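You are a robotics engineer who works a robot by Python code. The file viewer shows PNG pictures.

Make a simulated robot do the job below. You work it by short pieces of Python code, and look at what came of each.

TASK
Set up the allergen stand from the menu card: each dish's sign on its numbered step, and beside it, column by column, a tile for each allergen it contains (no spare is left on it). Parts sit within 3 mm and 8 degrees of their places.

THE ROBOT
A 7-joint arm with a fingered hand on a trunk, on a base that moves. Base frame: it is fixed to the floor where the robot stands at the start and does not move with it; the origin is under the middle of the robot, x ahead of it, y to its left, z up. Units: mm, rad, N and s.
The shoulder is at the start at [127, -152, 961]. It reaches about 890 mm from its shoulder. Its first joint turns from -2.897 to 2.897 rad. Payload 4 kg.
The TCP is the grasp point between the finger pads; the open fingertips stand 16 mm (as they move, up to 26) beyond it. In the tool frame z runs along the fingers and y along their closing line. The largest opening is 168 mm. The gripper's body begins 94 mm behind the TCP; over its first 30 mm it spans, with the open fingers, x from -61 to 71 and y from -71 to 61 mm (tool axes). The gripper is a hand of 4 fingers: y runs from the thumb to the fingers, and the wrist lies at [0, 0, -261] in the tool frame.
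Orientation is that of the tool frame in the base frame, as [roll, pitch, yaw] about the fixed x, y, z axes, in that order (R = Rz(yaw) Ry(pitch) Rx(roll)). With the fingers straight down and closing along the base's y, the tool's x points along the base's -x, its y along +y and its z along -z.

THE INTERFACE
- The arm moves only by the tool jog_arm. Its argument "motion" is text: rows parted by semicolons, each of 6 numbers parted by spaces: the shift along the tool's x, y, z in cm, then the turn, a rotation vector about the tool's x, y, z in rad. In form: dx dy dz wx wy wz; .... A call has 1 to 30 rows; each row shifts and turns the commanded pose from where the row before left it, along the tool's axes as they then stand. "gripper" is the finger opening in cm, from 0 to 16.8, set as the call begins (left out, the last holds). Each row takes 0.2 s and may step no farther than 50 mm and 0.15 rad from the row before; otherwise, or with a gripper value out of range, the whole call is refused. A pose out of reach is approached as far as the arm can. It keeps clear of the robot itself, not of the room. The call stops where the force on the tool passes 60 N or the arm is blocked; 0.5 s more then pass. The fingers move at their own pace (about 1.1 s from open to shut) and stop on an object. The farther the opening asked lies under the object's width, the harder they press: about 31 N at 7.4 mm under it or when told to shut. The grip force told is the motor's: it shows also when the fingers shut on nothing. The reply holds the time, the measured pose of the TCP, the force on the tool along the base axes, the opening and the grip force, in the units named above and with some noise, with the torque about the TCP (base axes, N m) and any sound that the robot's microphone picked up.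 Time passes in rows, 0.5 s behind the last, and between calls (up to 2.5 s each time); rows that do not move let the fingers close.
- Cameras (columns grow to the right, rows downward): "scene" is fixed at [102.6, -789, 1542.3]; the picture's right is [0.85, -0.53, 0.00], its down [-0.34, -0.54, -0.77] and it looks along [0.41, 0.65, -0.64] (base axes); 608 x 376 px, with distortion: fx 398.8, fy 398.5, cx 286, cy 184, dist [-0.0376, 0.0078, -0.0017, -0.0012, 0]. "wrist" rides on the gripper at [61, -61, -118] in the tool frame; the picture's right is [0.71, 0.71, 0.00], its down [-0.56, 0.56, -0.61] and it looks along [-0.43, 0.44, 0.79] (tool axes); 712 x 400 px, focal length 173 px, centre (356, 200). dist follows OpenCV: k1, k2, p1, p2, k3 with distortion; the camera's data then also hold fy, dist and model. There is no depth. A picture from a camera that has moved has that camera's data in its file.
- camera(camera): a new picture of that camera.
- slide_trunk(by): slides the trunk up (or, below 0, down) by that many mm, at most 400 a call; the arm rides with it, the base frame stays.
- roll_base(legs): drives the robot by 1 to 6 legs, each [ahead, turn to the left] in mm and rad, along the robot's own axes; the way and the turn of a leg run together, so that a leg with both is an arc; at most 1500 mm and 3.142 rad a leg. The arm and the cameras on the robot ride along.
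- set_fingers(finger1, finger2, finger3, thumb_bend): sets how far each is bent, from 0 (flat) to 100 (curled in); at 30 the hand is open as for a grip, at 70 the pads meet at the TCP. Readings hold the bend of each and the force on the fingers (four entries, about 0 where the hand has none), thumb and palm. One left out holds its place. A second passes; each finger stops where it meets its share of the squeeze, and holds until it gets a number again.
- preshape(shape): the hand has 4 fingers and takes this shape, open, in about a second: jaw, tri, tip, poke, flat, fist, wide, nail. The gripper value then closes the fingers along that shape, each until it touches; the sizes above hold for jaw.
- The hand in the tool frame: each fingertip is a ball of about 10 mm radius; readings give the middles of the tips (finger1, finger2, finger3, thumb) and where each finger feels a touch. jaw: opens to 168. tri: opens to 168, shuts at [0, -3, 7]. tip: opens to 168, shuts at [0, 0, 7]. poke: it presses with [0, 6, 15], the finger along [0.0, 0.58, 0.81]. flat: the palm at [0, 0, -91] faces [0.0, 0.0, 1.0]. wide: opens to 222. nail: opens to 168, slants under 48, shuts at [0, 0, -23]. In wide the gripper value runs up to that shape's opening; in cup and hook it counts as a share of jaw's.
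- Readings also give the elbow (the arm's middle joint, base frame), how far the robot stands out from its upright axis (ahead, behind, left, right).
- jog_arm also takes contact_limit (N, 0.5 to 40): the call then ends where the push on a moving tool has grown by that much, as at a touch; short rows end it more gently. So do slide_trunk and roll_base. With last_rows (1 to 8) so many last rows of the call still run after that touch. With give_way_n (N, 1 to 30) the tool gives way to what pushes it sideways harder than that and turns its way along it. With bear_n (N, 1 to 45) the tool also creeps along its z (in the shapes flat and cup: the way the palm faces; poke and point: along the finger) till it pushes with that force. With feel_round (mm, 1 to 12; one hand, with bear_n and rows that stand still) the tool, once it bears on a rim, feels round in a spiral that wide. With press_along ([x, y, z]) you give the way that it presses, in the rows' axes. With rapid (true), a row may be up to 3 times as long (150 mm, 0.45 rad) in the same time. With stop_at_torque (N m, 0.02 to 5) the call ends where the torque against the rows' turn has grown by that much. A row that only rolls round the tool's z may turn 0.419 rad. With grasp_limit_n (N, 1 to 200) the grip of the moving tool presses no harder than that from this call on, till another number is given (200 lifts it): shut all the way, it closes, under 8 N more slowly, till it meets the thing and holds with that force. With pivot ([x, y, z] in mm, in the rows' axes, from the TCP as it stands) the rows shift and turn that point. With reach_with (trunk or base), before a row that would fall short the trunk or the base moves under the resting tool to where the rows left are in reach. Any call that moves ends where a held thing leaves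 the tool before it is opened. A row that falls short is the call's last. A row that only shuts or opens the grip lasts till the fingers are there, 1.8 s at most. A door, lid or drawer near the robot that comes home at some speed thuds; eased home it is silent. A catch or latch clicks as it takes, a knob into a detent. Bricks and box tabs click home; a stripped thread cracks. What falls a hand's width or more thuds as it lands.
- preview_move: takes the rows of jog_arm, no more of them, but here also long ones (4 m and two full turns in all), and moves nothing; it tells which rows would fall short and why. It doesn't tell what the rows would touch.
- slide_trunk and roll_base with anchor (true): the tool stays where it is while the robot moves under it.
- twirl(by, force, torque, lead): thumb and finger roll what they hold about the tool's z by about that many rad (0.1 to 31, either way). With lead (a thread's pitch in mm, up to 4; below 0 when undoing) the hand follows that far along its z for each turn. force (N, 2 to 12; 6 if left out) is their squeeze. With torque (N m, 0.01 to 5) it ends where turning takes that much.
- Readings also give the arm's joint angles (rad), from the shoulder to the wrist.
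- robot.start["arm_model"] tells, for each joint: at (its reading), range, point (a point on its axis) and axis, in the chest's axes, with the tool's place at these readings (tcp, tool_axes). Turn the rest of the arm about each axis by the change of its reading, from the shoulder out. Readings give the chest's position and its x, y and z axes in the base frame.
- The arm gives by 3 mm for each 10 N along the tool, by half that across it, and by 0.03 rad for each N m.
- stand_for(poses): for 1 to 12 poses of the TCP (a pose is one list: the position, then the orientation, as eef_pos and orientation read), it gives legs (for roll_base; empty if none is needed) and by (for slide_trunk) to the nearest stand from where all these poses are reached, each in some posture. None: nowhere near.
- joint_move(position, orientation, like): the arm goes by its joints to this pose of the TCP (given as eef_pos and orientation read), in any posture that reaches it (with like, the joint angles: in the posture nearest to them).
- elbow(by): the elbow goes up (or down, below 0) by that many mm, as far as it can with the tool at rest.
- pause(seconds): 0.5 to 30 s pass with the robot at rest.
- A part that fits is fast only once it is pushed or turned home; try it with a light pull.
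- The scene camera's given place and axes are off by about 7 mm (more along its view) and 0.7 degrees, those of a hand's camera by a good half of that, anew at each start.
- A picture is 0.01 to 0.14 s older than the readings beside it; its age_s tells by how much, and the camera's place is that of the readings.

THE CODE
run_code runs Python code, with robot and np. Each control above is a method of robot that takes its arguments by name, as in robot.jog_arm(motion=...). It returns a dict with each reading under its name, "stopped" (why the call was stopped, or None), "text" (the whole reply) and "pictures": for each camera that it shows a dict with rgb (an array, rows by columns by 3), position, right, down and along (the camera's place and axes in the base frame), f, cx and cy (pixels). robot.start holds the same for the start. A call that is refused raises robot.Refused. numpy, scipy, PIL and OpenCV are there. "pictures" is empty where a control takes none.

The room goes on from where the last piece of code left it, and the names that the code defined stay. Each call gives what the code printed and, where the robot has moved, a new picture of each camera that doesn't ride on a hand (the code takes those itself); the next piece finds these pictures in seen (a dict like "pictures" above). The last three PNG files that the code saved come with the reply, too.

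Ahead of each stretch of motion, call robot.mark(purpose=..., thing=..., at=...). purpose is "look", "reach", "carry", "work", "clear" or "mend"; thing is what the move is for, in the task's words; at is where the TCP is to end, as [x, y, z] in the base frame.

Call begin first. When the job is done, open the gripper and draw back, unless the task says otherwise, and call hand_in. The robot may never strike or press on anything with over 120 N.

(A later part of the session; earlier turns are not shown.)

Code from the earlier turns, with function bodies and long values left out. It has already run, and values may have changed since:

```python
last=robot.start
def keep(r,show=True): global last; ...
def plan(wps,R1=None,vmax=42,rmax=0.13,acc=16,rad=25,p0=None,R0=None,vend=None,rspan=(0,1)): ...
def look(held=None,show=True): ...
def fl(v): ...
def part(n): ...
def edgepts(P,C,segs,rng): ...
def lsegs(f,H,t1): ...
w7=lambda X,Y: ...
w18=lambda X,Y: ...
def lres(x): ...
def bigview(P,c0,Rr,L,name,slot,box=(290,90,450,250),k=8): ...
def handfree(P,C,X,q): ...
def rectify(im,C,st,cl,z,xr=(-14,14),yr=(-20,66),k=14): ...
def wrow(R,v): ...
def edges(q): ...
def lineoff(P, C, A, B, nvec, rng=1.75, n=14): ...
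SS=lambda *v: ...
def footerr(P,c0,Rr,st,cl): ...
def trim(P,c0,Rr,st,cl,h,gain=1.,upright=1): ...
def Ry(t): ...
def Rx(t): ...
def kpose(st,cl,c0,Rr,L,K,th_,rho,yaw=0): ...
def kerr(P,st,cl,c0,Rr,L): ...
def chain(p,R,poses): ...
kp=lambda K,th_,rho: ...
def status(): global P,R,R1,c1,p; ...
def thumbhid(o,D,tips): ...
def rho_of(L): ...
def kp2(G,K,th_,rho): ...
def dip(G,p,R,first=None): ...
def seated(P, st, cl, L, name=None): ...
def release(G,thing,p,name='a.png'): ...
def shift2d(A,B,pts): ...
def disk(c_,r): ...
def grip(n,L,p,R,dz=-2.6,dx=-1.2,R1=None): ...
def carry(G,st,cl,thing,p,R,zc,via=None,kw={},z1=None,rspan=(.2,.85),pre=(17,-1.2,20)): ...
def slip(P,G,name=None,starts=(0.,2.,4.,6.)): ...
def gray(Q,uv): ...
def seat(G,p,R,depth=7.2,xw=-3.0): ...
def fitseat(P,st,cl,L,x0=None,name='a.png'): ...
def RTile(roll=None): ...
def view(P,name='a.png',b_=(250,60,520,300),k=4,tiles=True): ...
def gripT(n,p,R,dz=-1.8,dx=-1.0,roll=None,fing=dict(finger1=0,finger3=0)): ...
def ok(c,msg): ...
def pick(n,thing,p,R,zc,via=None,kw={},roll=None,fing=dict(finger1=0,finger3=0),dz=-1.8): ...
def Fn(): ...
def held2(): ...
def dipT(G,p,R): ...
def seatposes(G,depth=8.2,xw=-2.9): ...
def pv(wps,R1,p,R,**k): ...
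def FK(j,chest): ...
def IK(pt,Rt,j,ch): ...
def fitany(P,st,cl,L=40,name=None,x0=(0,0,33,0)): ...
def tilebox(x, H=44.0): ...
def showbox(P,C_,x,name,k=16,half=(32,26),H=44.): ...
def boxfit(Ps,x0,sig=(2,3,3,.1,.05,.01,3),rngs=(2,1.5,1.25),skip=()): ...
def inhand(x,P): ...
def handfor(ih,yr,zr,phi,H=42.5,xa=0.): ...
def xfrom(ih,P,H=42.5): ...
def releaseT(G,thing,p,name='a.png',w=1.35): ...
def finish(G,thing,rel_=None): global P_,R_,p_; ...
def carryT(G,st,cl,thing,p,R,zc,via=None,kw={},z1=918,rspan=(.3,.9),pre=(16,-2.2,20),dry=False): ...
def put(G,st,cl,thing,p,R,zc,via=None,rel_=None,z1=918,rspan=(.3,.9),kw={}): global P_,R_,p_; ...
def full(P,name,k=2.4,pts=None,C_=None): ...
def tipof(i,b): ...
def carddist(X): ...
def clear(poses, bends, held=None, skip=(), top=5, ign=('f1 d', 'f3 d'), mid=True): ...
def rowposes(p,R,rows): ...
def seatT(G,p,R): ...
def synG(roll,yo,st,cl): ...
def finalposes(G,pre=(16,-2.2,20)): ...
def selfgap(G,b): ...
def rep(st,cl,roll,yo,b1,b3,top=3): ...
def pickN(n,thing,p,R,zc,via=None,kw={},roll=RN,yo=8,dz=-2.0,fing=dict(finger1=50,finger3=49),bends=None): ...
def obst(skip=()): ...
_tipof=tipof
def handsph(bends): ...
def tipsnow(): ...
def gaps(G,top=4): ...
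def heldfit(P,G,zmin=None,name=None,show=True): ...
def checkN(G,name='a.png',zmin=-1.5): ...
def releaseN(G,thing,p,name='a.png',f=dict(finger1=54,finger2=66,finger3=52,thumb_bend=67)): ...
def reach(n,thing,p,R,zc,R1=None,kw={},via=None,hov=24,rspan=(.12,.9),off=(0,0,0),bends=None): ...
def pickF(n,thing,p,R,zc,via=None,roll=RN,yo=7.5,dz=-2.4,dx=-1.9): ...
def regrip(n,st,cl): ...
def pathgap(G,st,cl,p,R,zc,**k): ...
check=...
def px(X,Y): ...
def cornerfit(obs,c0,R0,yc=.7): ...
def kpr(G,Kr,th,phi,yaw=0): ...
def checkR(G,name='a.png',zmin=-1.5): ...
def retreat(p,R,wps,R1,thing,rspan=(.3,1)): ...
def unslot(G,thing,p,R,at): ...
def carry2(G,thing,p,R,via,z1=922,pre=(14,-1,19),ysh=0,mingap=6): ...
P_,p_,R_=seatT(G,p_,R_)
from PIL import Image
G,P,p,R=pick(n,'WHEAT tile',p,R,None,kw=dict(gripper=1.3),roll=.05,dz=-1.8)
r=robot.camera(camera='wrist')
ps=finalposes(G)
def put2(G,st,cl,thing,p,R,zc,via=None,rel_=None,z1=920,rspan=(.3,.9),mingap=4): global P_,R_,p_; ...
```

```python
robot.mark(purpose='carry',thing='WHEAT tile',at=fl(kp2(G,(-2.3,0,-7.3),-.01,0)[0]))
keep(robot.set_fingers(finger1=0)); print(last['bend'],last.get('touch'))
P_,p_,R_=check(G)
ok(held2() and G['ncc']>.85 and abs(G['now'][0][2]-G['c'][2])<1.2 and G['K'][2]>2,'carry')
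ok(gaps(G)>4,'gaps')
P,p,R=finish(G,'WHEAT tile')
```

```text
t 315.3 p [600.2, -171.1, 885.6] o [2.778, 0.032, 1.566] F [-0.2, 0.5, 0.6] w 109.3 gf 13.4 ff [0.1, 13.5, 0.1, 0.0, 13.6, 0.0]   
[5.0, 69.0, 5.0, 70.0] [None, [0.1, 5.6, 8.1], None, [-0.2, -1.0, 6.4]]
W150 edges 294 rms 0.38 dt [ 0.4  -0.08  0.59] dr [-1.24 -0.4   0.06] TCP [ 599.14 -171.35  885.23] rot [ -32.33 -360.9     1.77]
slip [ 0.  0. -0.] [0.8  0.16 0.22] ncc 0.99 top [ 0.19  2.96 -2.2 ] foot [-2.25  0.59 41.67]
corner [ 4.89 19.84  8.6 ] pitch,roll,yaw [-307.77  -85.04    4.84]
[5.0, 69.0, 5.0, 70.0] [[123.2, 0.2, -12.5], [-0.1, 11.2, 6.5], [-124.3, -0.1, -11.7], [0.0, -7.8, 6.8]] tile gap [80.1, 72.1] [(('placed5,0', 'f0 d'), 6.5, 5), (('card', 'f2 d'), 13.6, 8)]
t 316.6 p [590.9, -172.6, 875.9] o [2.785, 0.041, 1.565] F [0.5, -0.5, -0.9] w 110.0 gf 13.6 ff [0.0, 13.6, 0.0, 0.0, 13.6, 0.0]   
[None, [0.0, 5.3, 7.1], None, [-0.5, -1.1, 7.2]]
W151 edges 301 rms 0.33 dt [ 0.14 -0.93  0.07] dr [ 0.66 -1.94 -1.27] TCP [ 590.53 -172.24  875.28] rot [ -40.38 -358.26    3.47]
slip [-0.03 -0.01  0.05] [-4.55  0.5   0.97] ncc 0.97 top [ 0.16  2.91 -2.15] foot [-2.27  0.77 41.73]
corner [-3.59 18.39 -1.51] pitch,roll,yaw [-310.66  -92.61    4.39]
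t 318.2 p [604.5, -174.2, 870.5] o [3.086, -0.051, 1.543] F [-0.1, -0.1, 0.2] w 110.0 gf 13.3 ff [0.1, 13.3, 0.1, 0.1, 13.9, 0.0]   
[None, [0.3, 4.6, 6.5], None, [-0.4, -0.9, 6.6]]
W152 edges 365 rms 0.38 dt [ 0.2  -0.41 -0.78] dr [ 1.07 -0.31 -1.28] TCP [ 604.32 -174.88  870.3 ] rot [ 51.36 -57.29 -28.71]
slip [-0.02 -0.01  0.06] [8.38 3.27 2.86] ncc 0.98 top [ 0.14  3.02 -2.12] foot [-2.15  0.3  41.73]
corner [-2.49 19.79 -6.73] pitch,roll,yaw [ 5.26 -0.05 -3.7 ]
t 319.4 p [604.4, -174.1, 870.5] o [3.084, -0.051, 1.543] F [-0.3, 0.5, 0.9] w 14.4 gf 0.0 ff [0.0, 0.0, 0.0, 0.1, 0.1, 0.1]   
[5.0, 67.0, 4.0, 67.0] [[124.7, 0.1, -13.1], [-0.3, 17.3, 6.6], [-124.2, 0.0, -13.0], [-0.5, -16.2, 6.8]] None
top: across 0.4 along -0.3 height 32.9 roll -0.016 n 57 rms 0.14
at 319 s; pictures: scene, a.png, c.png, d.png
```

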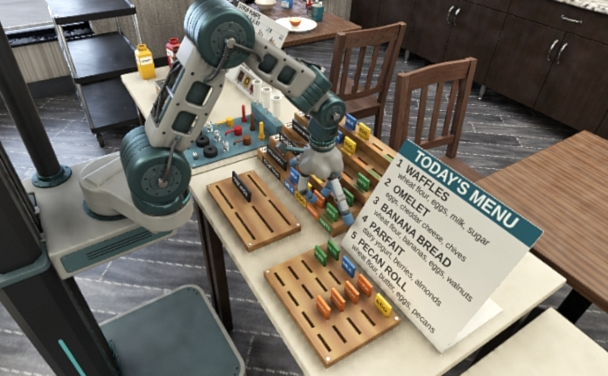

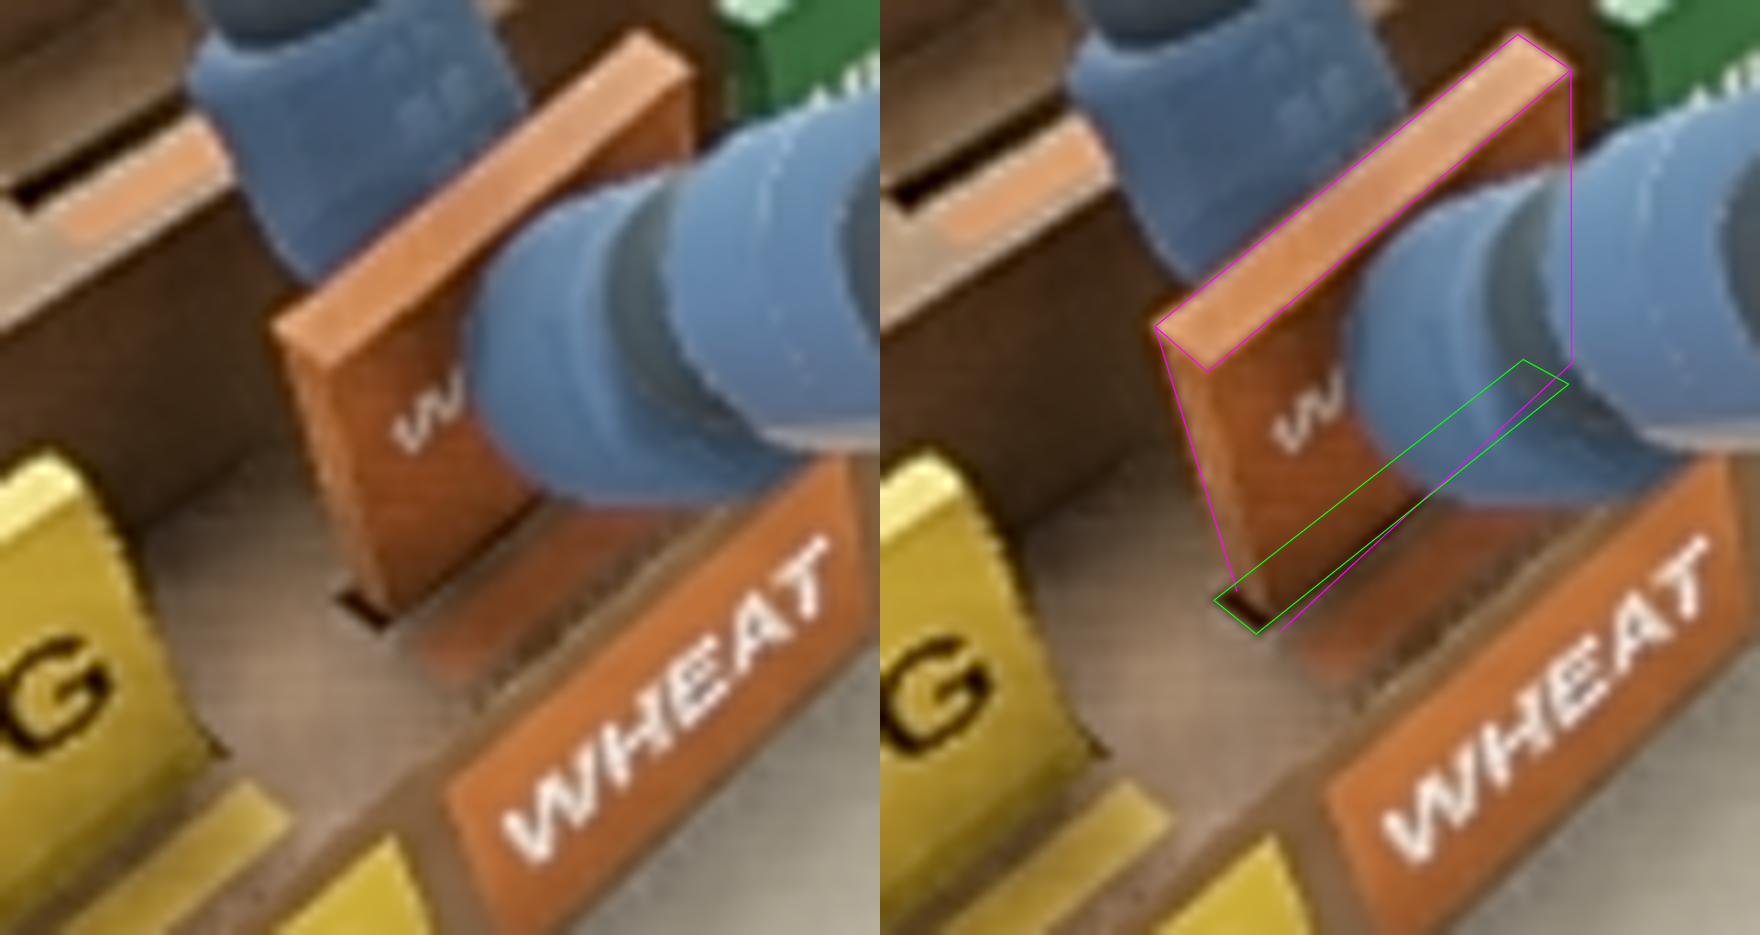

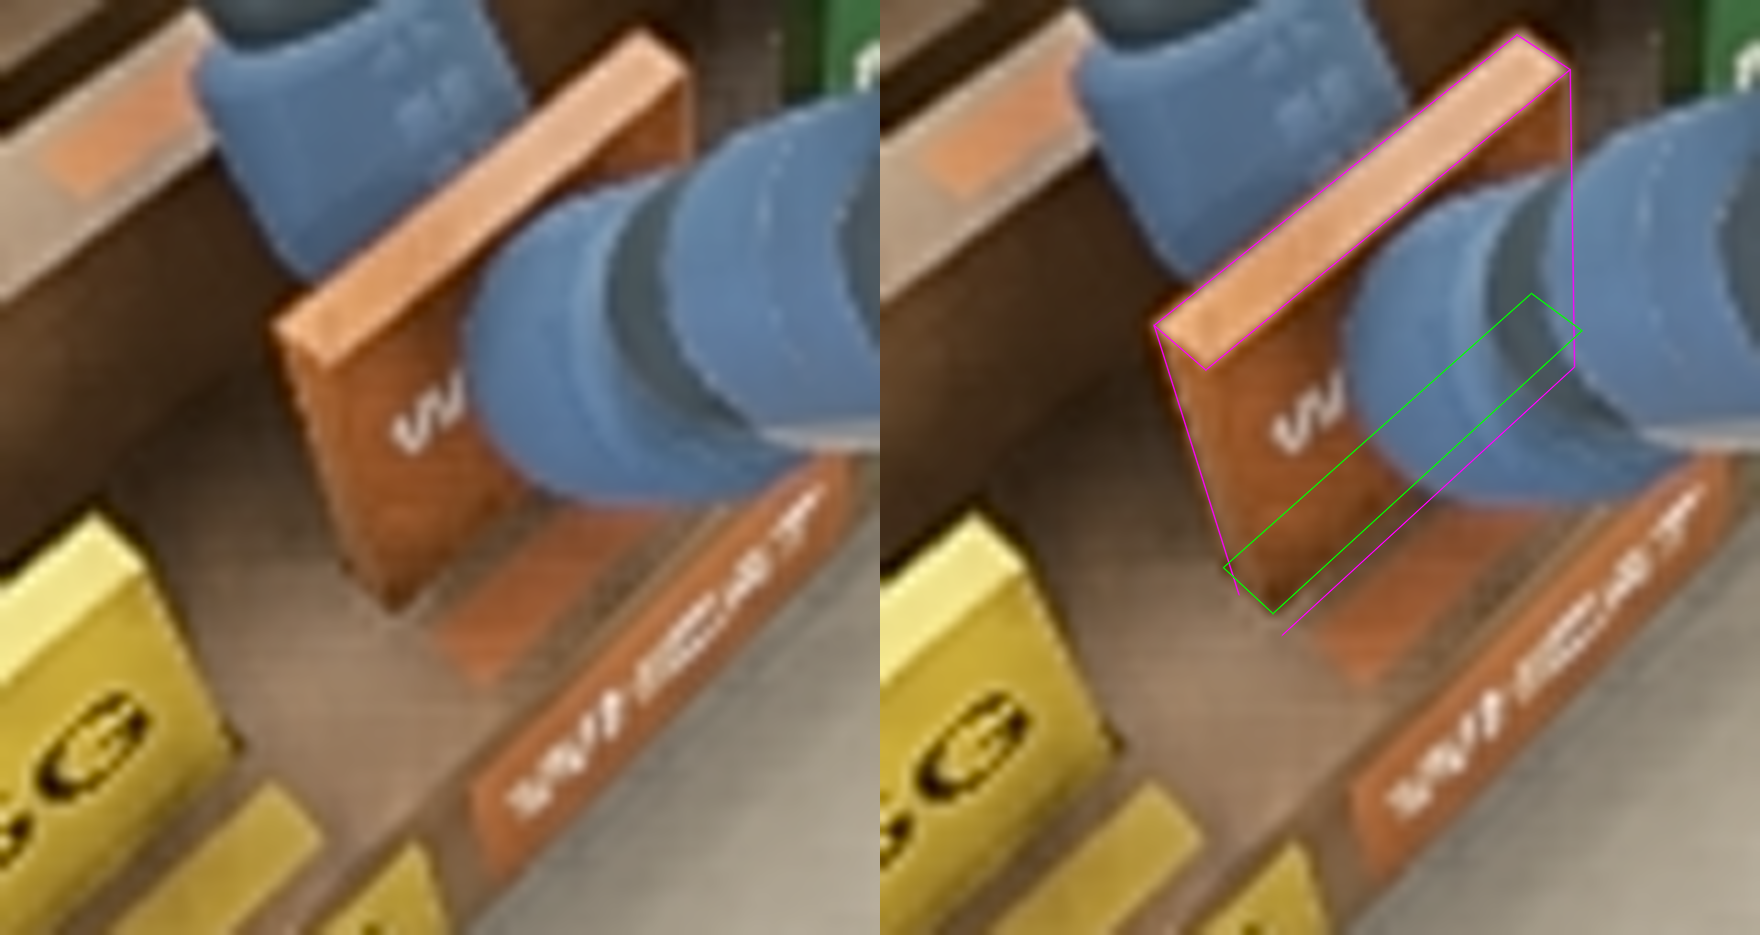

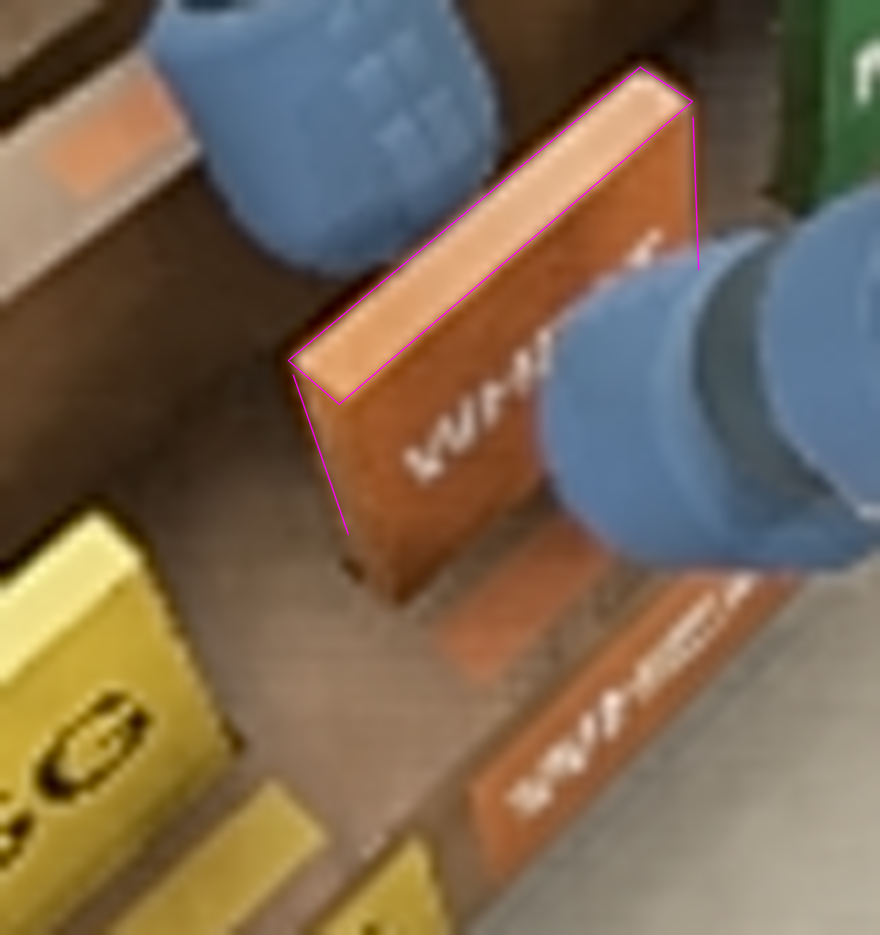

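```python
for roll in (.05,-.05):
  for yo in (0,-2):
    for b3 in (18,22,25,28,31):
        rep(3,2,roll,yo,8,b3,top=3)
# with the grip as it came out this time
G5=dict(G); G5.pop('now',None); G5['st']=3
for b3 in (18,22,25,28,31):
    rr=clear(finalposes(G5),(8,70,b3,70),top=40); rr=[g for g in rr if not(g[0][1] in('f1 d','f3 d','f1 p','f3 p') and g[0][0]!='card')]; print(b3,_tipof(2,b3),rr[:3])
```

```text
3 2 roll 0.05 off 0 bends 8 18 tile gap [76.9, 69.2] [(('card', 'f2 d'), 7.9, 1), (('placed3,3', 'f2 d'), 17.0, 8), (('step2', 'f2 d'), 20.8, 8)]
3 2 roll 0.05 off 0 bends 8 22 tile gap [76.9, 65.4] [(('placed3,3', 'f2 d'), 12.1, 8), (('card', 'f2 d'), 12.7, 1), (('step2', 'f2 d'), 18.9, 8)]
3 2 roll 0.05 off 0 bends 8 25 tile gap [76.9, 62.6] [(('placed3,3', 'f2 d'), 8.1, 7), (('step3', 'f2 d'), 16.5, 8), (('card', 'f2 d'), 16.8, 1)]
3 2 roll 0.05 off 0 bends 8 28 tile gap [76.9, 59.7] [(('placed3,3', 'f2 d'), 3.9, 7), (('step3', 'f2 d'), 13.9, 8), (('step2', 'f2 d'), 17.4, 8)]
3 2 roll 0.05 off 0 bends 8 31 tile gap [76.9, 57.4] [(('placed3,3', 'f2 d'), -0.2, 6), (('step3', 'f2 d'), 12.6, 8), (('step2', 'f2 d'), 17.3, 8)]
3 2 roll 0.05 off -2 bends 8 18 tile gap [75.3, 71.0] [(('card', 'f2 d'), 6.0, 1), (('placed3,3', 'f2 d'), 18.8, 8), (('step2', 'f2 d'), 21.7, 8)]
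3 2 roll 0.05 off -2 bends 8 22 tile gap [75.3, 67.1] [(('card', 'f2 d'), 10.9, 1), (('placed3,3', 'f2 d'), 13.9, 8), (('step2', 'f2 d'), 19.5, 8)]
3 2 roll 0.05 off -2 bends 8 25 tile gap [75.3, 64.4] [(('placed3,3', 'f2 d'), 10.0, 7), (('card', 'f2 d'), 14.9, 1), (('step3', 'f2 d'), 17.0, 8)]
3 2 roll 0.05 off -2 bends 8 28 tile gap [75.3, 61.6] [(('placed3,3', 'f2 d'), 5.8, 7), (('step3', 'f2 d'), 14.1, 8), (('step2', 'f2 d'), 17.5, 8)]
3 2 roll 0.05 off -2 bends 8 31 tile gap [75.3, 59.4] [(('placed3,3', 'f2 d'), 1.7, 6), (('step3', 'f2 d'), 12.6, 8), (('step2', 'f2 d'), 17.3, 8)]
3 2 roll -0.05 off 0 bends 8 18 tile gap [76.4, 69.7] [(('card', 'f2 d'), 6.7, 10), (('step2', 'f0 d'), 18.5, 8), (('placed3,3', 'f2 d'), 19.9, 8)]
3 2 roll -0.05 off 0 bends 8 22 tile gap [76.4, 65.8] [(('card', 'f2 d'), 11.3, 10), (('placed3,3', 'f2 d'), 14.8, 8), (('step2', 'f0 d'), 18.5, 8)]
3 2 roll -0.05 off 0 bends 8 25 tile gap [76.4, 62.8] [(('placed3,3', 'f2 d'), 10.7, 8), (('card', 'f2 d'), 15.2, 10), (('step2', 'f0 d'), 18.5, 8)]
3 2 roll -0.05 off 0 bends 8 28 tile gap [76.4, 59.6] [(('placed3,3', 'f2 d'), 6.2, 8), (('step2', 'f2 d'), 17.7, 8), (('step2', 'f0 d'), 18.5, 8)]
3 2 roll -0.05 off 0 bends 8 31 tile gap [76.4, 57.2] [(('placed3,3', 'f2 d'), 2.0, 7), (('step2', 'f2 d'), 17.4, 8), (('step2', 'f0 d'), 18.5, 8)]
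3 2 roll -0.05 off -2 bends 8 18 tile gap [74.7, 71.3] [(('card', 'f2 d'), 4.8, 10), (('step2', 'f0 d'), 18.5, 8), (('placed3,3', 'f2 d'), 21.7, 8)]
3 2 roll -0.05 off -2 bends 8 22 tile gap [74.7, 67.4] [(('card', 'f2 d'), 9.4, 10), (('placed3,3', 'f2 d'), 16.7, 8), (('step2', 'f0 d'), 18.5, 8)]
3 2 roll -0.05 off -2 bends 8 25 tile gap [74.7, 64.6] [(('placed3,3', 'f2 d'), 12.5, 8), (('card', 'f2 d'), 13.3, 10), (('step2', 'f0 d'), 18.5, 8)]
3 2 roll -0.05 off -2 bends 8 28 tile gap [74.7, 61.5] [(('placed3,3', 'f2 d'), 8.1, 8), (('card', 'f2 d'), 17.6, 10), (('step2', 'f2 d'), 17.9, 8)]
3 2 roll -0.05 off -2 bends 8 31 tile gap [74.7, 59.1] [(('placed3,3', 'f2 d'), 3.9, 7), (('step2', 'f2 d'), 17.4, 8), (('step2', 'f0 d'), 18.5, 8)]
18 [-108.6     0.     -1.54] [(('card', 'f2 d'), 7.9, 1), (('placed3,3', 'f2 d'), 16.3, 8), (('step2', 'f2 d'), 22.6, 8)]
22 [-104.2     0.      1.42] [(('placed3,3', 'f2 d'), 11.4, 8), (('card', 'f2 d'), 12.7, 1), (('step3', 'f2 d'), 18.4, 8)]
25 [-100.43    0.      3.6 ] [(('placed3,3', 'f2 d'), 7.6, 7), (('step3', 'f2 d'), 15.3, 8), (('card', 'f2 d'), 16.8, 1)]
28 [-96.2    0.     5.67] [(('placed3,3', 'f2 d'), 3.3, 7), (('step3', 'f2 d'), 12.7, 8), (('step2', 'f2 d'), 19.0, 8)]
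31 [-91.91   0.     7.  ] [(('placed3,3', 'f2 d'), -0.6, 6), (('step3', 'f2 d'), 11.6, 8), (('step2', 'f2 d'), 18.8, 8)]
at 319 s; pictures: none, as the robot has not moved
```

```python
robot.mark(purpose='clear',thing='WHEAT tile',at=fl(p+[0,0,40]))
G,P,p,R=pick(('tile',2,1),'WHEAT tile',p,R,918,via=[[540,-225,922]],roll=.05,dz=-1.8,fing=dict(finger1=0,finger3=22))
G['st'],G['cl']=3,2; gaps(G,6)
for via in (None,[[560,-190,965]],[[600,-172,965]]):
    print(via,pathgap(G,3,2,p,R,965,via=via,z1=920))
```

```text
[(('rack2,1', 'f3 d'), 17.3, 9), (('rack2,1', 'f1 d'), 18.0, 9), (('rack2,2', 'f1 d'), 18.7, 9)]
t 322.3 p [427.7, -434.2, 878.3] o [-3.141, -0.055, 1.53] F [0.7, 0.2, 0.0] w 14.5 gf 0.0 ff [0.0, 0.0, 0.1, 0.0, 0.0, 0.0]   
W154 edges 203 rms 0.31 dt [ 0.33 -0.89  0.26] dr [ 6.05  0.79 -1.85] TCP [ 426.92 -433.23  877.19] rot [ 51.95  -4.11 -41.36]
t 323.4 p [428.4, -435.9, 851.8] o [-3.137, -0.046, 1.532] F [0.2, 0.1, 0.1] w 14.5 gf 0.0 ff [0.0, 0.0, 0.1, 0.1, 0.0, 0.1]   
[4.0, 67.0, 4.0, 67.0] None
t 324.8 p [428.6, -435.9, 851.9] o [-3.139, -0.046, 1.532] F [-0.2, 0.3, 0.5] w 3.5 gf 14.0 ff [0.1, 12.6, 0.0, 0.0, 12.6, 0.1]   
[14.0, 70.0, 14.0, 69.0] [None, [0.1, 3.1, 7.1], None, [0.7, -3.0, 6.0]]
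t 325.7 p [428.6, -435.9, 852.0] o [-3.139, -0.046, 1.532] F [0.7, -0.2, -0.3] w 111.3 gf 12.3 ff [0.0, 12.4, 0.0, 0.0, 12.3, 0.0]   
[4.0, 70.0, 20.0, 71.0] [[124.4, 0.4, -12.5], [0.2, 10.2, 6.3], [-106.2, 0.4, 1.2], [0.2, -9.2, 6.1]] [None, [0.0, 2.4, 6.3], None, [-0.7, -3.2, 5.9]]
W155 edges 199 rms 0.33 dt [ 0.27 -2.24  0.43] dr [ 4.05  0.54 -1.23] TCP [ 426.87 -435.45  851.11] rot [ 44.49   0.01 -41.97]
in slot: along -0.11 lean 0.08 mm yaw -0.006 top [ 0.85  1.31 -2.06] foot [-1.11  1.26 41.9 ] {'tn': 7, 'tf': 12, 'tl': 3, 'tr': 3, 'vr': 1}
[4.0, 70.0, 20.0, 71.0] [[124.4, 0.4, -12.5], [0.2, 10.2, 6.3], [-106.2, 0.4, 1.2], [0.2, -9.2, 6.1]] tile gap [76.1, 61.7] [(('card', 'f2 d'), 10.1, 1), (('placed3,3', 'f2 d'), 12.7, 8), (('step2', 'f2 d'), 20.4, 8), (('step3', 'f2 d'), 20.9, 8), (('step2', 'f0 d'), 24.3, 8)]
None (18, [(('card', 'f2 d'), -3.0, 10), (('placed3,3', 'tile'), -2.6, 10), (('step2', 'tile'), 7.4, 11), (('step3', 'tile'), 10.4, 12), (('placed4,3', 'tile'), 15.2, 8)])
[[560, -190, 965]] (19, [(('step2', 'tile'), 7.4, 12), (('card', 'f2 d'), 7.7, 12), (('step3', 'tile'), 10.4, 13), (('placed3,3', 'tile'), 13.6, 11), (('step2', 'f1 d'), 17.3, 13)])
[[600, -172, 965]] (19, [(('step2', 'tile'), 7.5, 12), (('card', 'f2 d'), 8.9, 12), (('step3', 'tile'), 10.4, 13), (('placed3,3', 'tile'), 16.1, 11), (('step2', 'f1 d'), 17.3, 13)])
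at 326 s; pictures: scene, b.png
```

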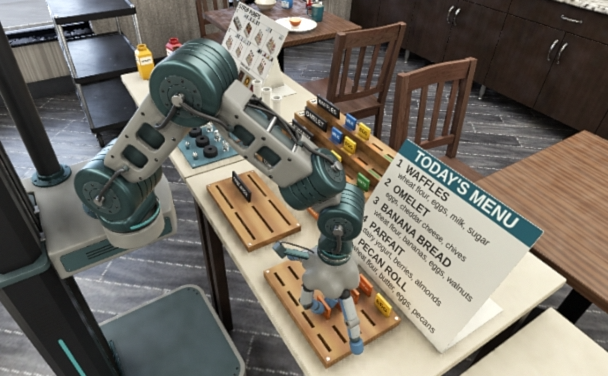

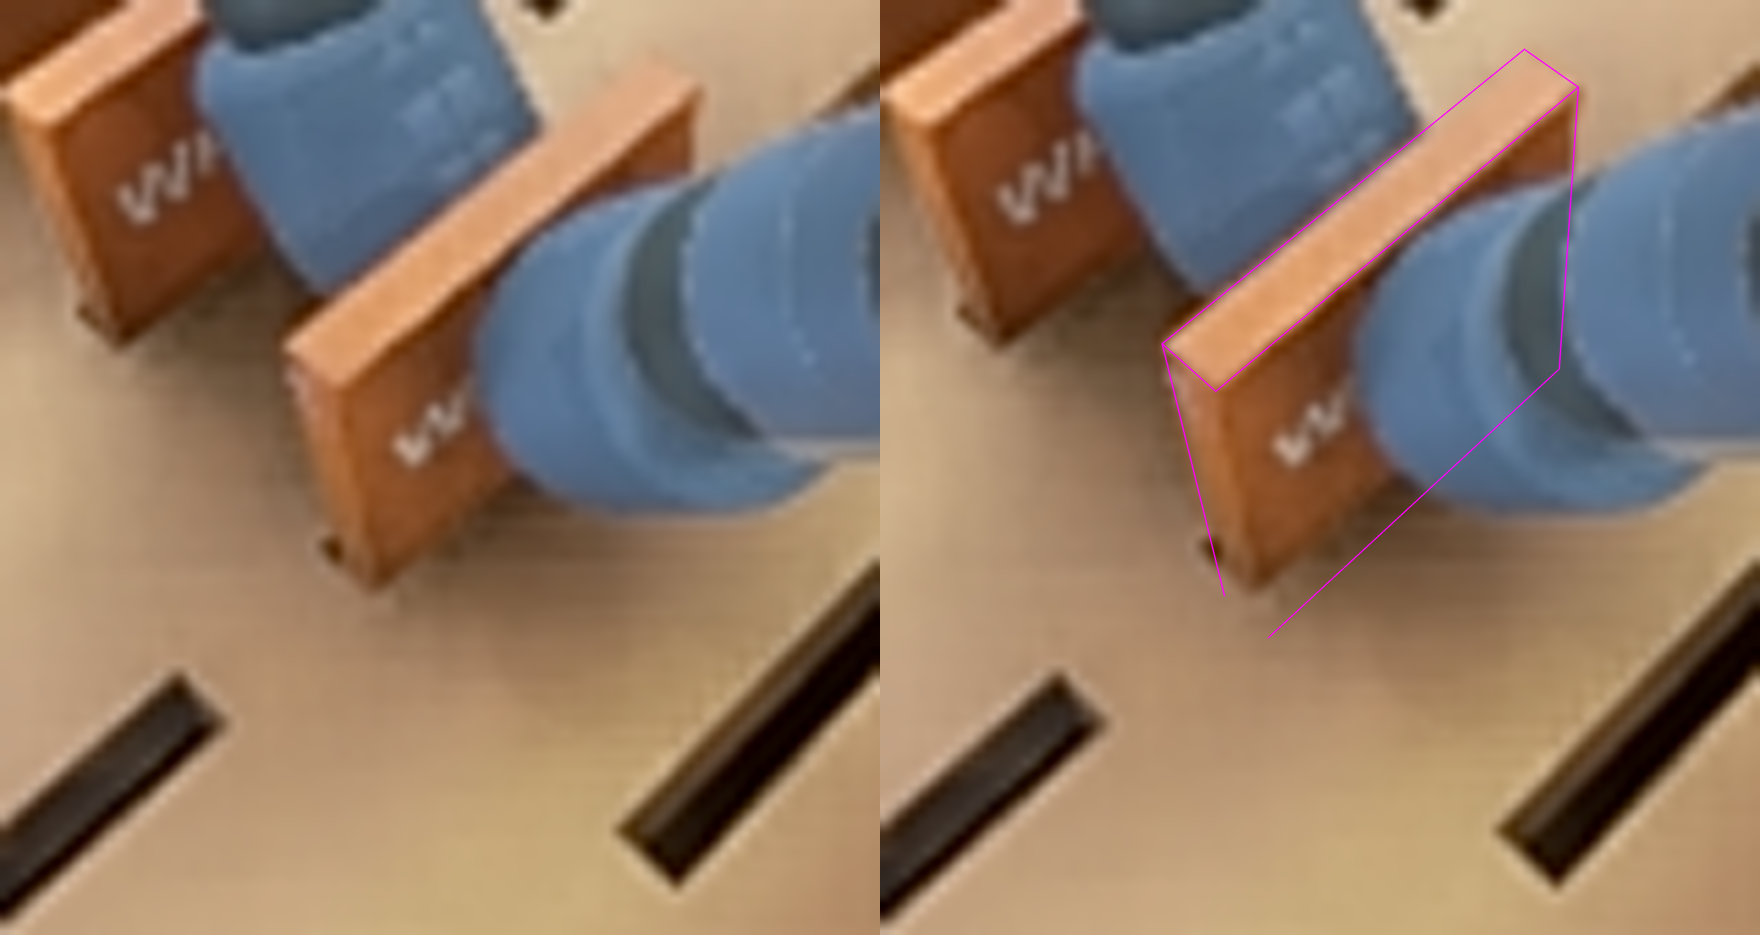

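```python
best=None
for via in ([[600,-165,965]],[[620,-160,968]],[[640,-160,970]]):
    nrows,gp=pathgap(G,3,2,p,R,965,via=via,z1=920); print(via,nrows,gp)
    cg=min([g[1] for g in gp if g[0][0]=='card']+[25])
    if best is None and cg>=9.5 and gp[0][1]>6: best=via
print(best); assert best
P,p,R=put2(G,3,2,'WHEAT tile',p,R,965,via=best,mingap=7,rel_=lambda G,th,p,nm: releaseN(G,th,p,nm,f=dict(finger2=67,thumb_bend=67)))
```

```text
[[600, -165, 965]] 19 [(('step2', 'tile'), 7.4, 12), (('card', 'f2 d'), 9.3, 12), (('step3', 'tile'), 10.4, 13), (('placed3,3', 'tile'), 16.7, 13), (('step2', 'f1 d'), 17.3, 13)]
[[620, -160, 968]] 19 [(('step2', 'tile'), 7.5, 12), (('card', 'f2 d'), 9.8, 12), (('step3', 'tile'), 10.4, 13), (('placed3,1', 'tile'), 15.8, 11), (('placed3,3', 'tile'), 16.6, 13)]
[[640, -160, 970]] 19 [(('step2', 'tile'), 7.6, 12), (('card', 'f2 d'), 10.1, 12), (('step3', 'tile'), 10.4, 13), (('placed3,1', 'tile'), 14.2, 11), (('placed3,3', 'tile'), 16.6, 13)]
[[620, -160, 968]]
t 329.9 p [689.8, -175.5, 945.6] o [2.843, 0.041, 1.553] F [0.3, 0.2, -1.1] w 111.4 gf 11.9 ff [0.0, 12.2, 0.0, 0.1, 12.1, 0.0]   
[4.0, 70.0, 20.0, 71.0] [None, [-0.2, 3.0, 5.9], None, [0.0, -1.8, 5.8]]
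W156 edges 403 rms 0.35 dt [ 2.44 -1.01  0.76] dr [ 4.82 -0.79 -2.21] TCP [ 689.03 -174.65  945.7 ] rot [ -42.8  -297.94  -11.67]
slip [-0.04 -0.   -0.12] [-2.55 -2.03  0.73] ncc 0.97 top [ 0.83  1.29 -2.18] foot [-1.22  1.34 41.77]
corner [ 3.16 19.23  8.2 ] pitch,roll,yaw [-299.79  -87.47    1.71]
[4.0, 70.0, 20.0, 71.0] [[124.5, 1.3, -14.4], [0.2, 10.2, 6.3], [-106.2, 0.4, 1.2], [0.2, -9.2, 6.1]] tile gap [82.4, 61.6] [(('card', 'f2 d'), 10.2, 1), (('placed3,3', 'f2 d'), 12.6, 8), (('step2', 'f2 d'), 20.2, 8), (('step3', 'f2 d'), 20.6, 8)]
t 331.1 p [685.2, -177.4, 934.6] o [2.846, 0.041, 1.553] F [0.0, -1.1, -0.2] w 111.4 gf 12.3 ff [0.1, 12.1, 0.1, 0.0, 12.0, 0.1]   
[None, [-0.3, 4.3, 6.4], None, [-0.3, -2.3, 6.3]]
W157 edges 389 rms 0.36 dt [-0.74 -1.02  0.1 ] dr [ 1.37 -3.41 -0.78] TCP [ 683.69 -176.64  935.08] rot [ -42.27 -296.88  -12.32]
slip [ 0.01  0.   -0.04] [ 1.82  0.82 -0.91] ncc 0.99 top [ 0.83  1.3  -2.22] foot [-1.18  1.28 41.73]
corner [-2.26 17.16 -2.39] pitch,roll,yaw [-296.85  -86.36    2.42]
t 332.8 p [696.2, -176.8, 930.9] o [3.131, -0.041, 1.541] F [-1.0, -0.3, 0.2] w 111.2 gf 11.9 ff [0.0, 12.0, 0.0, 0.0, 12.3, 0.0]   
[None, [-0.2, 3.6, 6.9], None, [-0.3, -2.5, 6.0]]
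W158 edges 482 rms 0.32 dt [ 0.59 -1.29  0.05] dr [ 2.34 -0.76 -1.18] TCP [ 695.87 -176.13  930.31] rot [ 39.37 -11.99 -30.5 ]
slip [-0.09 -0.02  0.15] [14.59 -6.15 -3.29] ncc 0.93 top [ 0.79  1.38 -2.02] foot [-1.52  0.81 41.92]
corner [-2.49 20.91 -7.3 ] pitch,roll,yaw [  1.88 -13.11   6.75]
t 334.0 p [696.2, -176.8, 931.2] o [3.128, -0.041, 1.542] F [0.9, 0.1, 0.3] w 108.6 gf 0.1 ff [0.0, 0.4, 0.1, 0.0, 0.0, 0.0]   
[8.0, 67.0, 20.0, 67.0] [[120.5, 0.4, -10.2], [-0.5, 14.9, 6.8], [-106.2, 0.4, 1.2], [0.4, -15.7, 7.2]] [None, [-0.1, 27.9, 6.0], None, None]
top: across 0.2 along -0.1 height 33.3 roll 0.013 n 55 rms 0.11
at 334 s; pictures: scene, a.png, c.png, d.png
```

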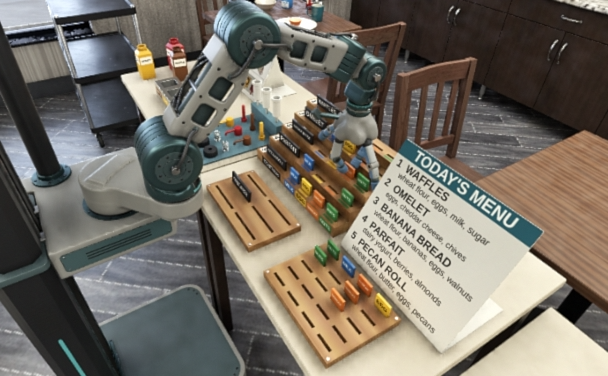

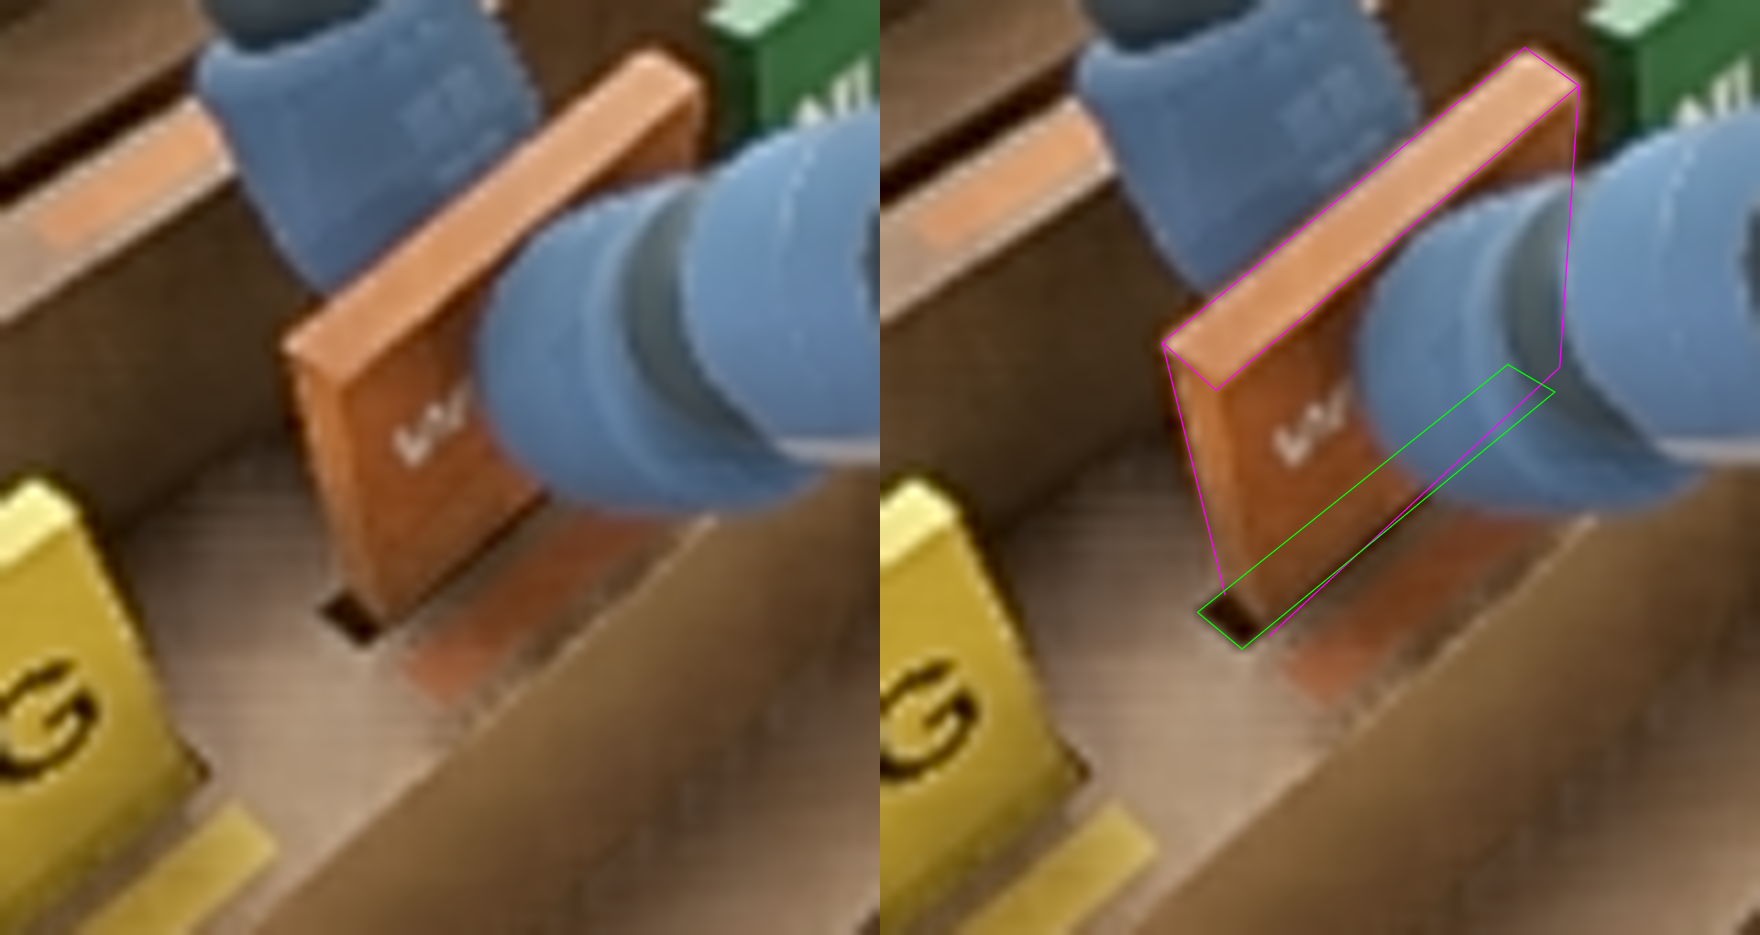

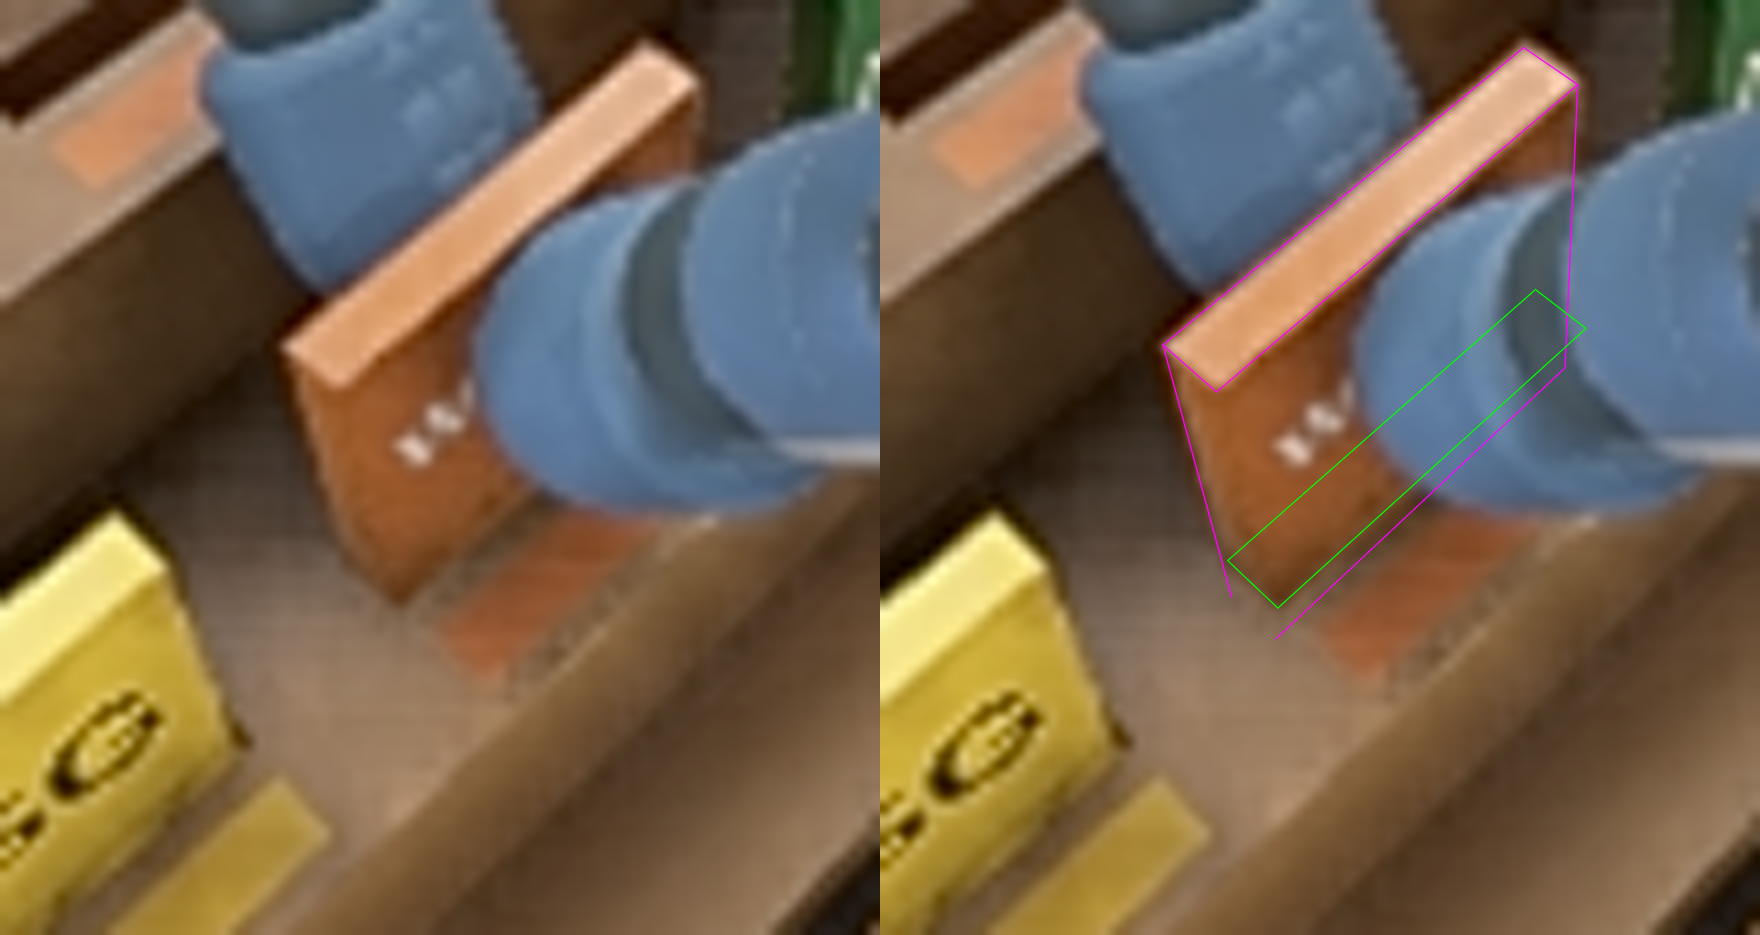

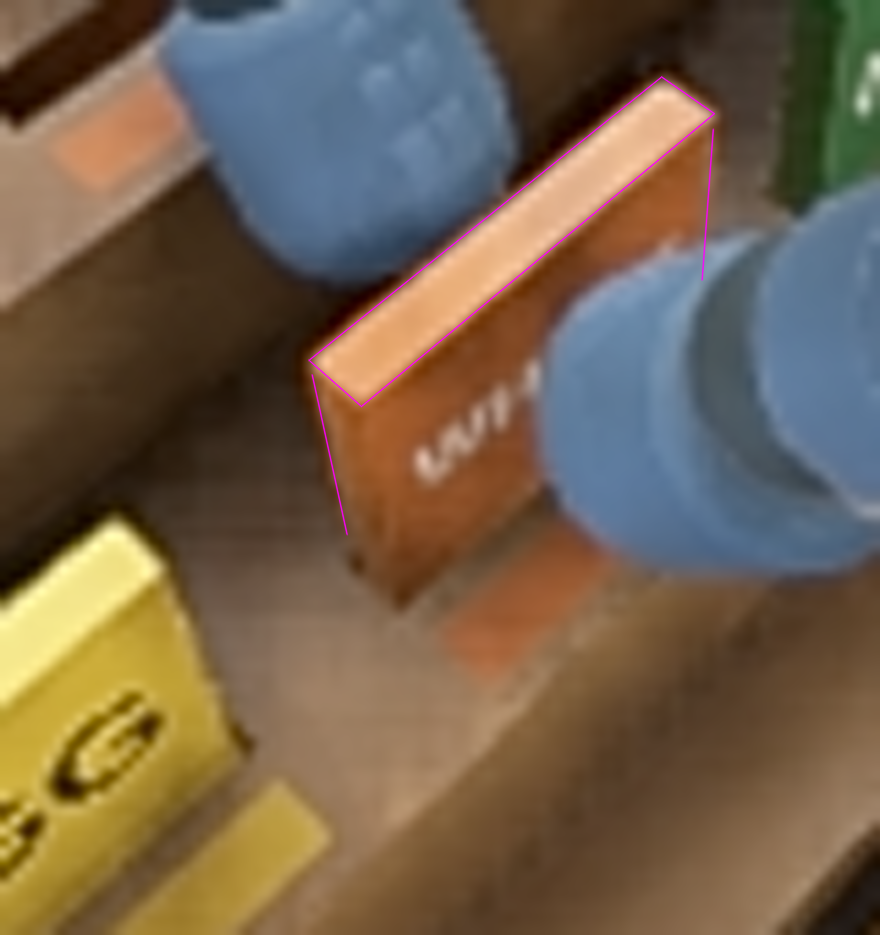

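```python
P,p,R=retreat(p,R,[p+[-1,3,36],[640,-165,970],[575,-200,962]],RTile(.05),'WHEAT tile')
print(last['bend'],last.get('touch'),last['stopped'],p)
f=fitany(P,3,2,40,'a.png')
ok(not last['stopped'] and not last.get('touch') and abs(f[2]-33)<2.2,'after retreat')
n=('tile',2,2); t,_=part(n)
rows=plan([[t[0],t[1],t[2]+60],t+[0,0,24]],RTile(.05),p0=p,R0=R,rspan=(.12,.9),vmax=45,acc=15); ps=rowposes(p,R,rows)[1:-1]
gp=clear(ps,(4,67,4,67),top=4); print(gp); ok(not gp or gp[0][1]>8,'gap')
G,P,p,R=pick(n,'WHEAT tile',p,R,None,kw=dict(gripper=1.3),roll=.05,dz=-1.8,fing=dict(finger1=0,finger3=22))
G['st'],G['cl']=1,2; gaps(G,6)
```

```text
[(('card', 'f2 d'), 12.0, 0), (('placed3,2', 'f1 d'), 15.7, 0), (('placed3,2', 'f3 d'), 19.6, 0)]
t 335.9 p [575.5, -201.4, 961.0] o [-3.14, -0.048, 1.532] F [0.5, -0.1, -0.1] w 108.5 gf 0.0 ff [0.0, 0.0, 0.0, 0.1, 0.0, 0.0]   
W160 edges 303 rms 0.31 dt [ 0.07 -0.05  0.96] dr [-0.66 -1.74 -0.37] TCP [ 574.75 -200.83  961.39] rot [ 50.09   0.82 -38.48]
[8.0, 67.0, 20.0, 67.0] None None [ 574.75 -200.83  961.39]
top: across -0.9 along -0.2 height 33.9 roll 0.009 n 51 rms 0.10
[(('rack2,2', 'f3 d'), 17.8, 7), (('rack2,2', 'f1 d'), 17.8, 7), (('rack2,3', 'f1 d'), 19.8, 7)]
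[(('rack2,2', 'f3 d'), 16.6, 7), (('rack2,2', 'f1 d'), 18.6, 7), (('rack2,3', 'f1 d'), 20.4, 7)]
t 338.2 p [461.4, -434.8, 878.5] o [-3.138, -0.048, 1.53] F [-0.4, 0.0, 0.8] w 12.7 gf 0.1 ff [0.1, 0.0, 0.0, 0.1, 0.0, 0.0]   
W161 edges 242 rms 0.39 dt [ 0.79 -1.17 -1.44] dr [ 4.09  3.21 -1.45] TCP [ 461.04 -434.    878.65] rot [ 46.15   0.63 -40.62]
t 339.5 p [466.4, -438.2, 850.1] o [3.14, -0.056, 1.532] F [-0.6, -0.7, -0.2] w 12.8 gf 0.1 ff [0.1, 0.5, 0.1, 0.0, 0.0, 0.1]   
[4.0, 67.0, 5.0, 67.0] [None, [-0.4, 35.7, -2.6], None, None]
Traceback (most recent call last):
  File "code159", line 8, in <module>
    G,P,p,R=pick(n,'WHEAT tile',p,R,None,kw=dict(gripper=1.3),roll=.05,dz=-1.8,fing=dict(finger1=0,finger3=22))
            ~~~~^^^^^^^^^^^^^^^^^^^^^^^^^^^^^^^^^^^^^^^^^^^^^^^^^^^^^^^^^^^^^^^^^^^^^^^^^^^^^^^^^^^^^^^^^^^^^^^
  File "code84", line 9, in pick
    ok(not last['stopped'] and not last.get('touch'),'down')
    ~~^^^^^^^^^^^^^^^^^^^^^^^^^^^^^^^^^^^^^^^^^^^^^^^^^^^^^^
  File "code84", line 2, in ok
    if not c: raise Exception('HALT: '+msg)
              ^^^^^^^^^^^^^^^^^^^^^^^^^^^^^
Exception: HALT: down
at 340 s; pictures: scene, a.png
```

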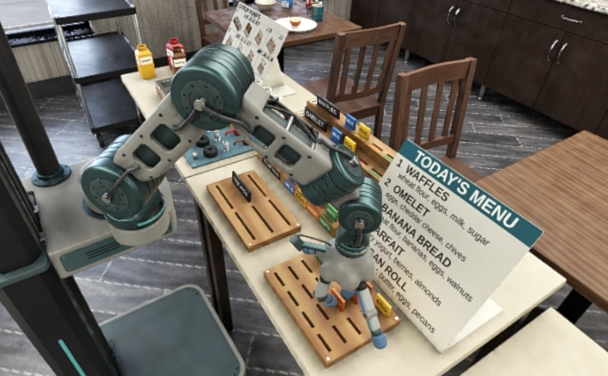

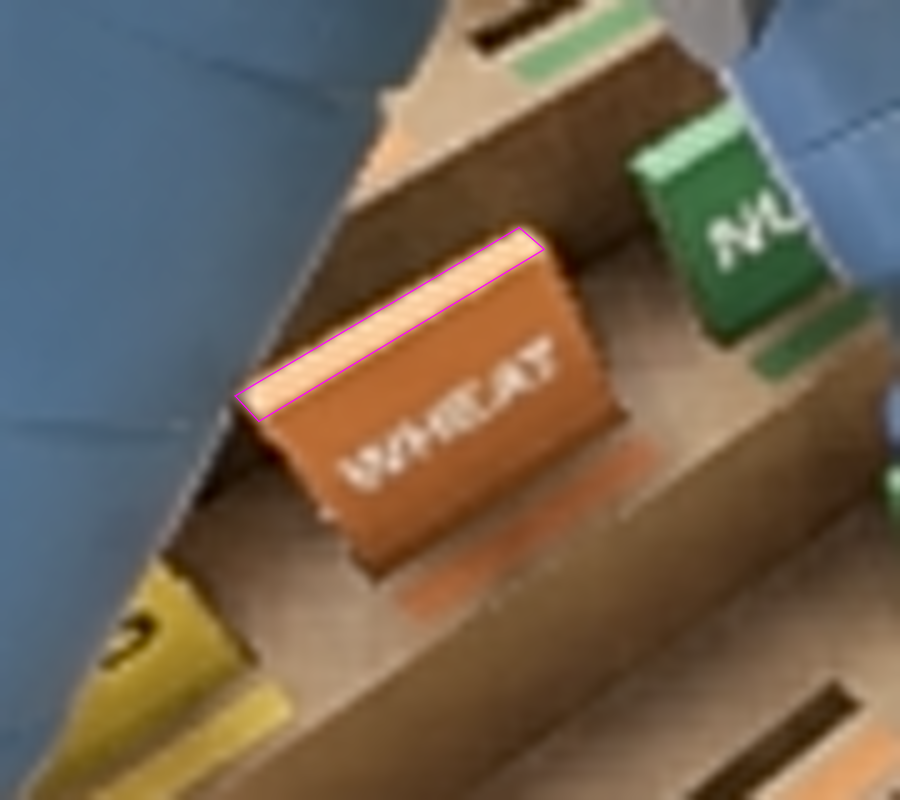

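```python
P,p,R=look()
print(p,part(n))
im=P['rgb'] if 'rgb' in P else None
print(P.keys())
r=robot.camera(camera='wrist')['pictures']['wrist']['rgb']
Image.fromarray(r[130:260,280:430]).resize((1200,1040),Image.BICUBIC).save('a.png')
```

```text
W162 edges 257 rms 0.31 dt [ 0.57 -1.79  0.22] dr [4.03 0.04 0.77] TCP [ 464.99 -436.    850.  ] rot [ 53.34  -5.39 -40.9 ]
[ 464.99 -436.    850.  ] (array([ 464.11, -436.01,  853.2 ]), np.float64(-0.03843071872213199))
dict_keys(['position', 'right', 'down', 'along', 'f', 'cx', 'cy', 'age_s', 'rgb', 'eef', 'r', 'tips', 'held', 'gone', 'placed', 'name', 'read', 'spl', 'q', 'M', 'p', 'R'])
at 340 s; pictures: a.png
```

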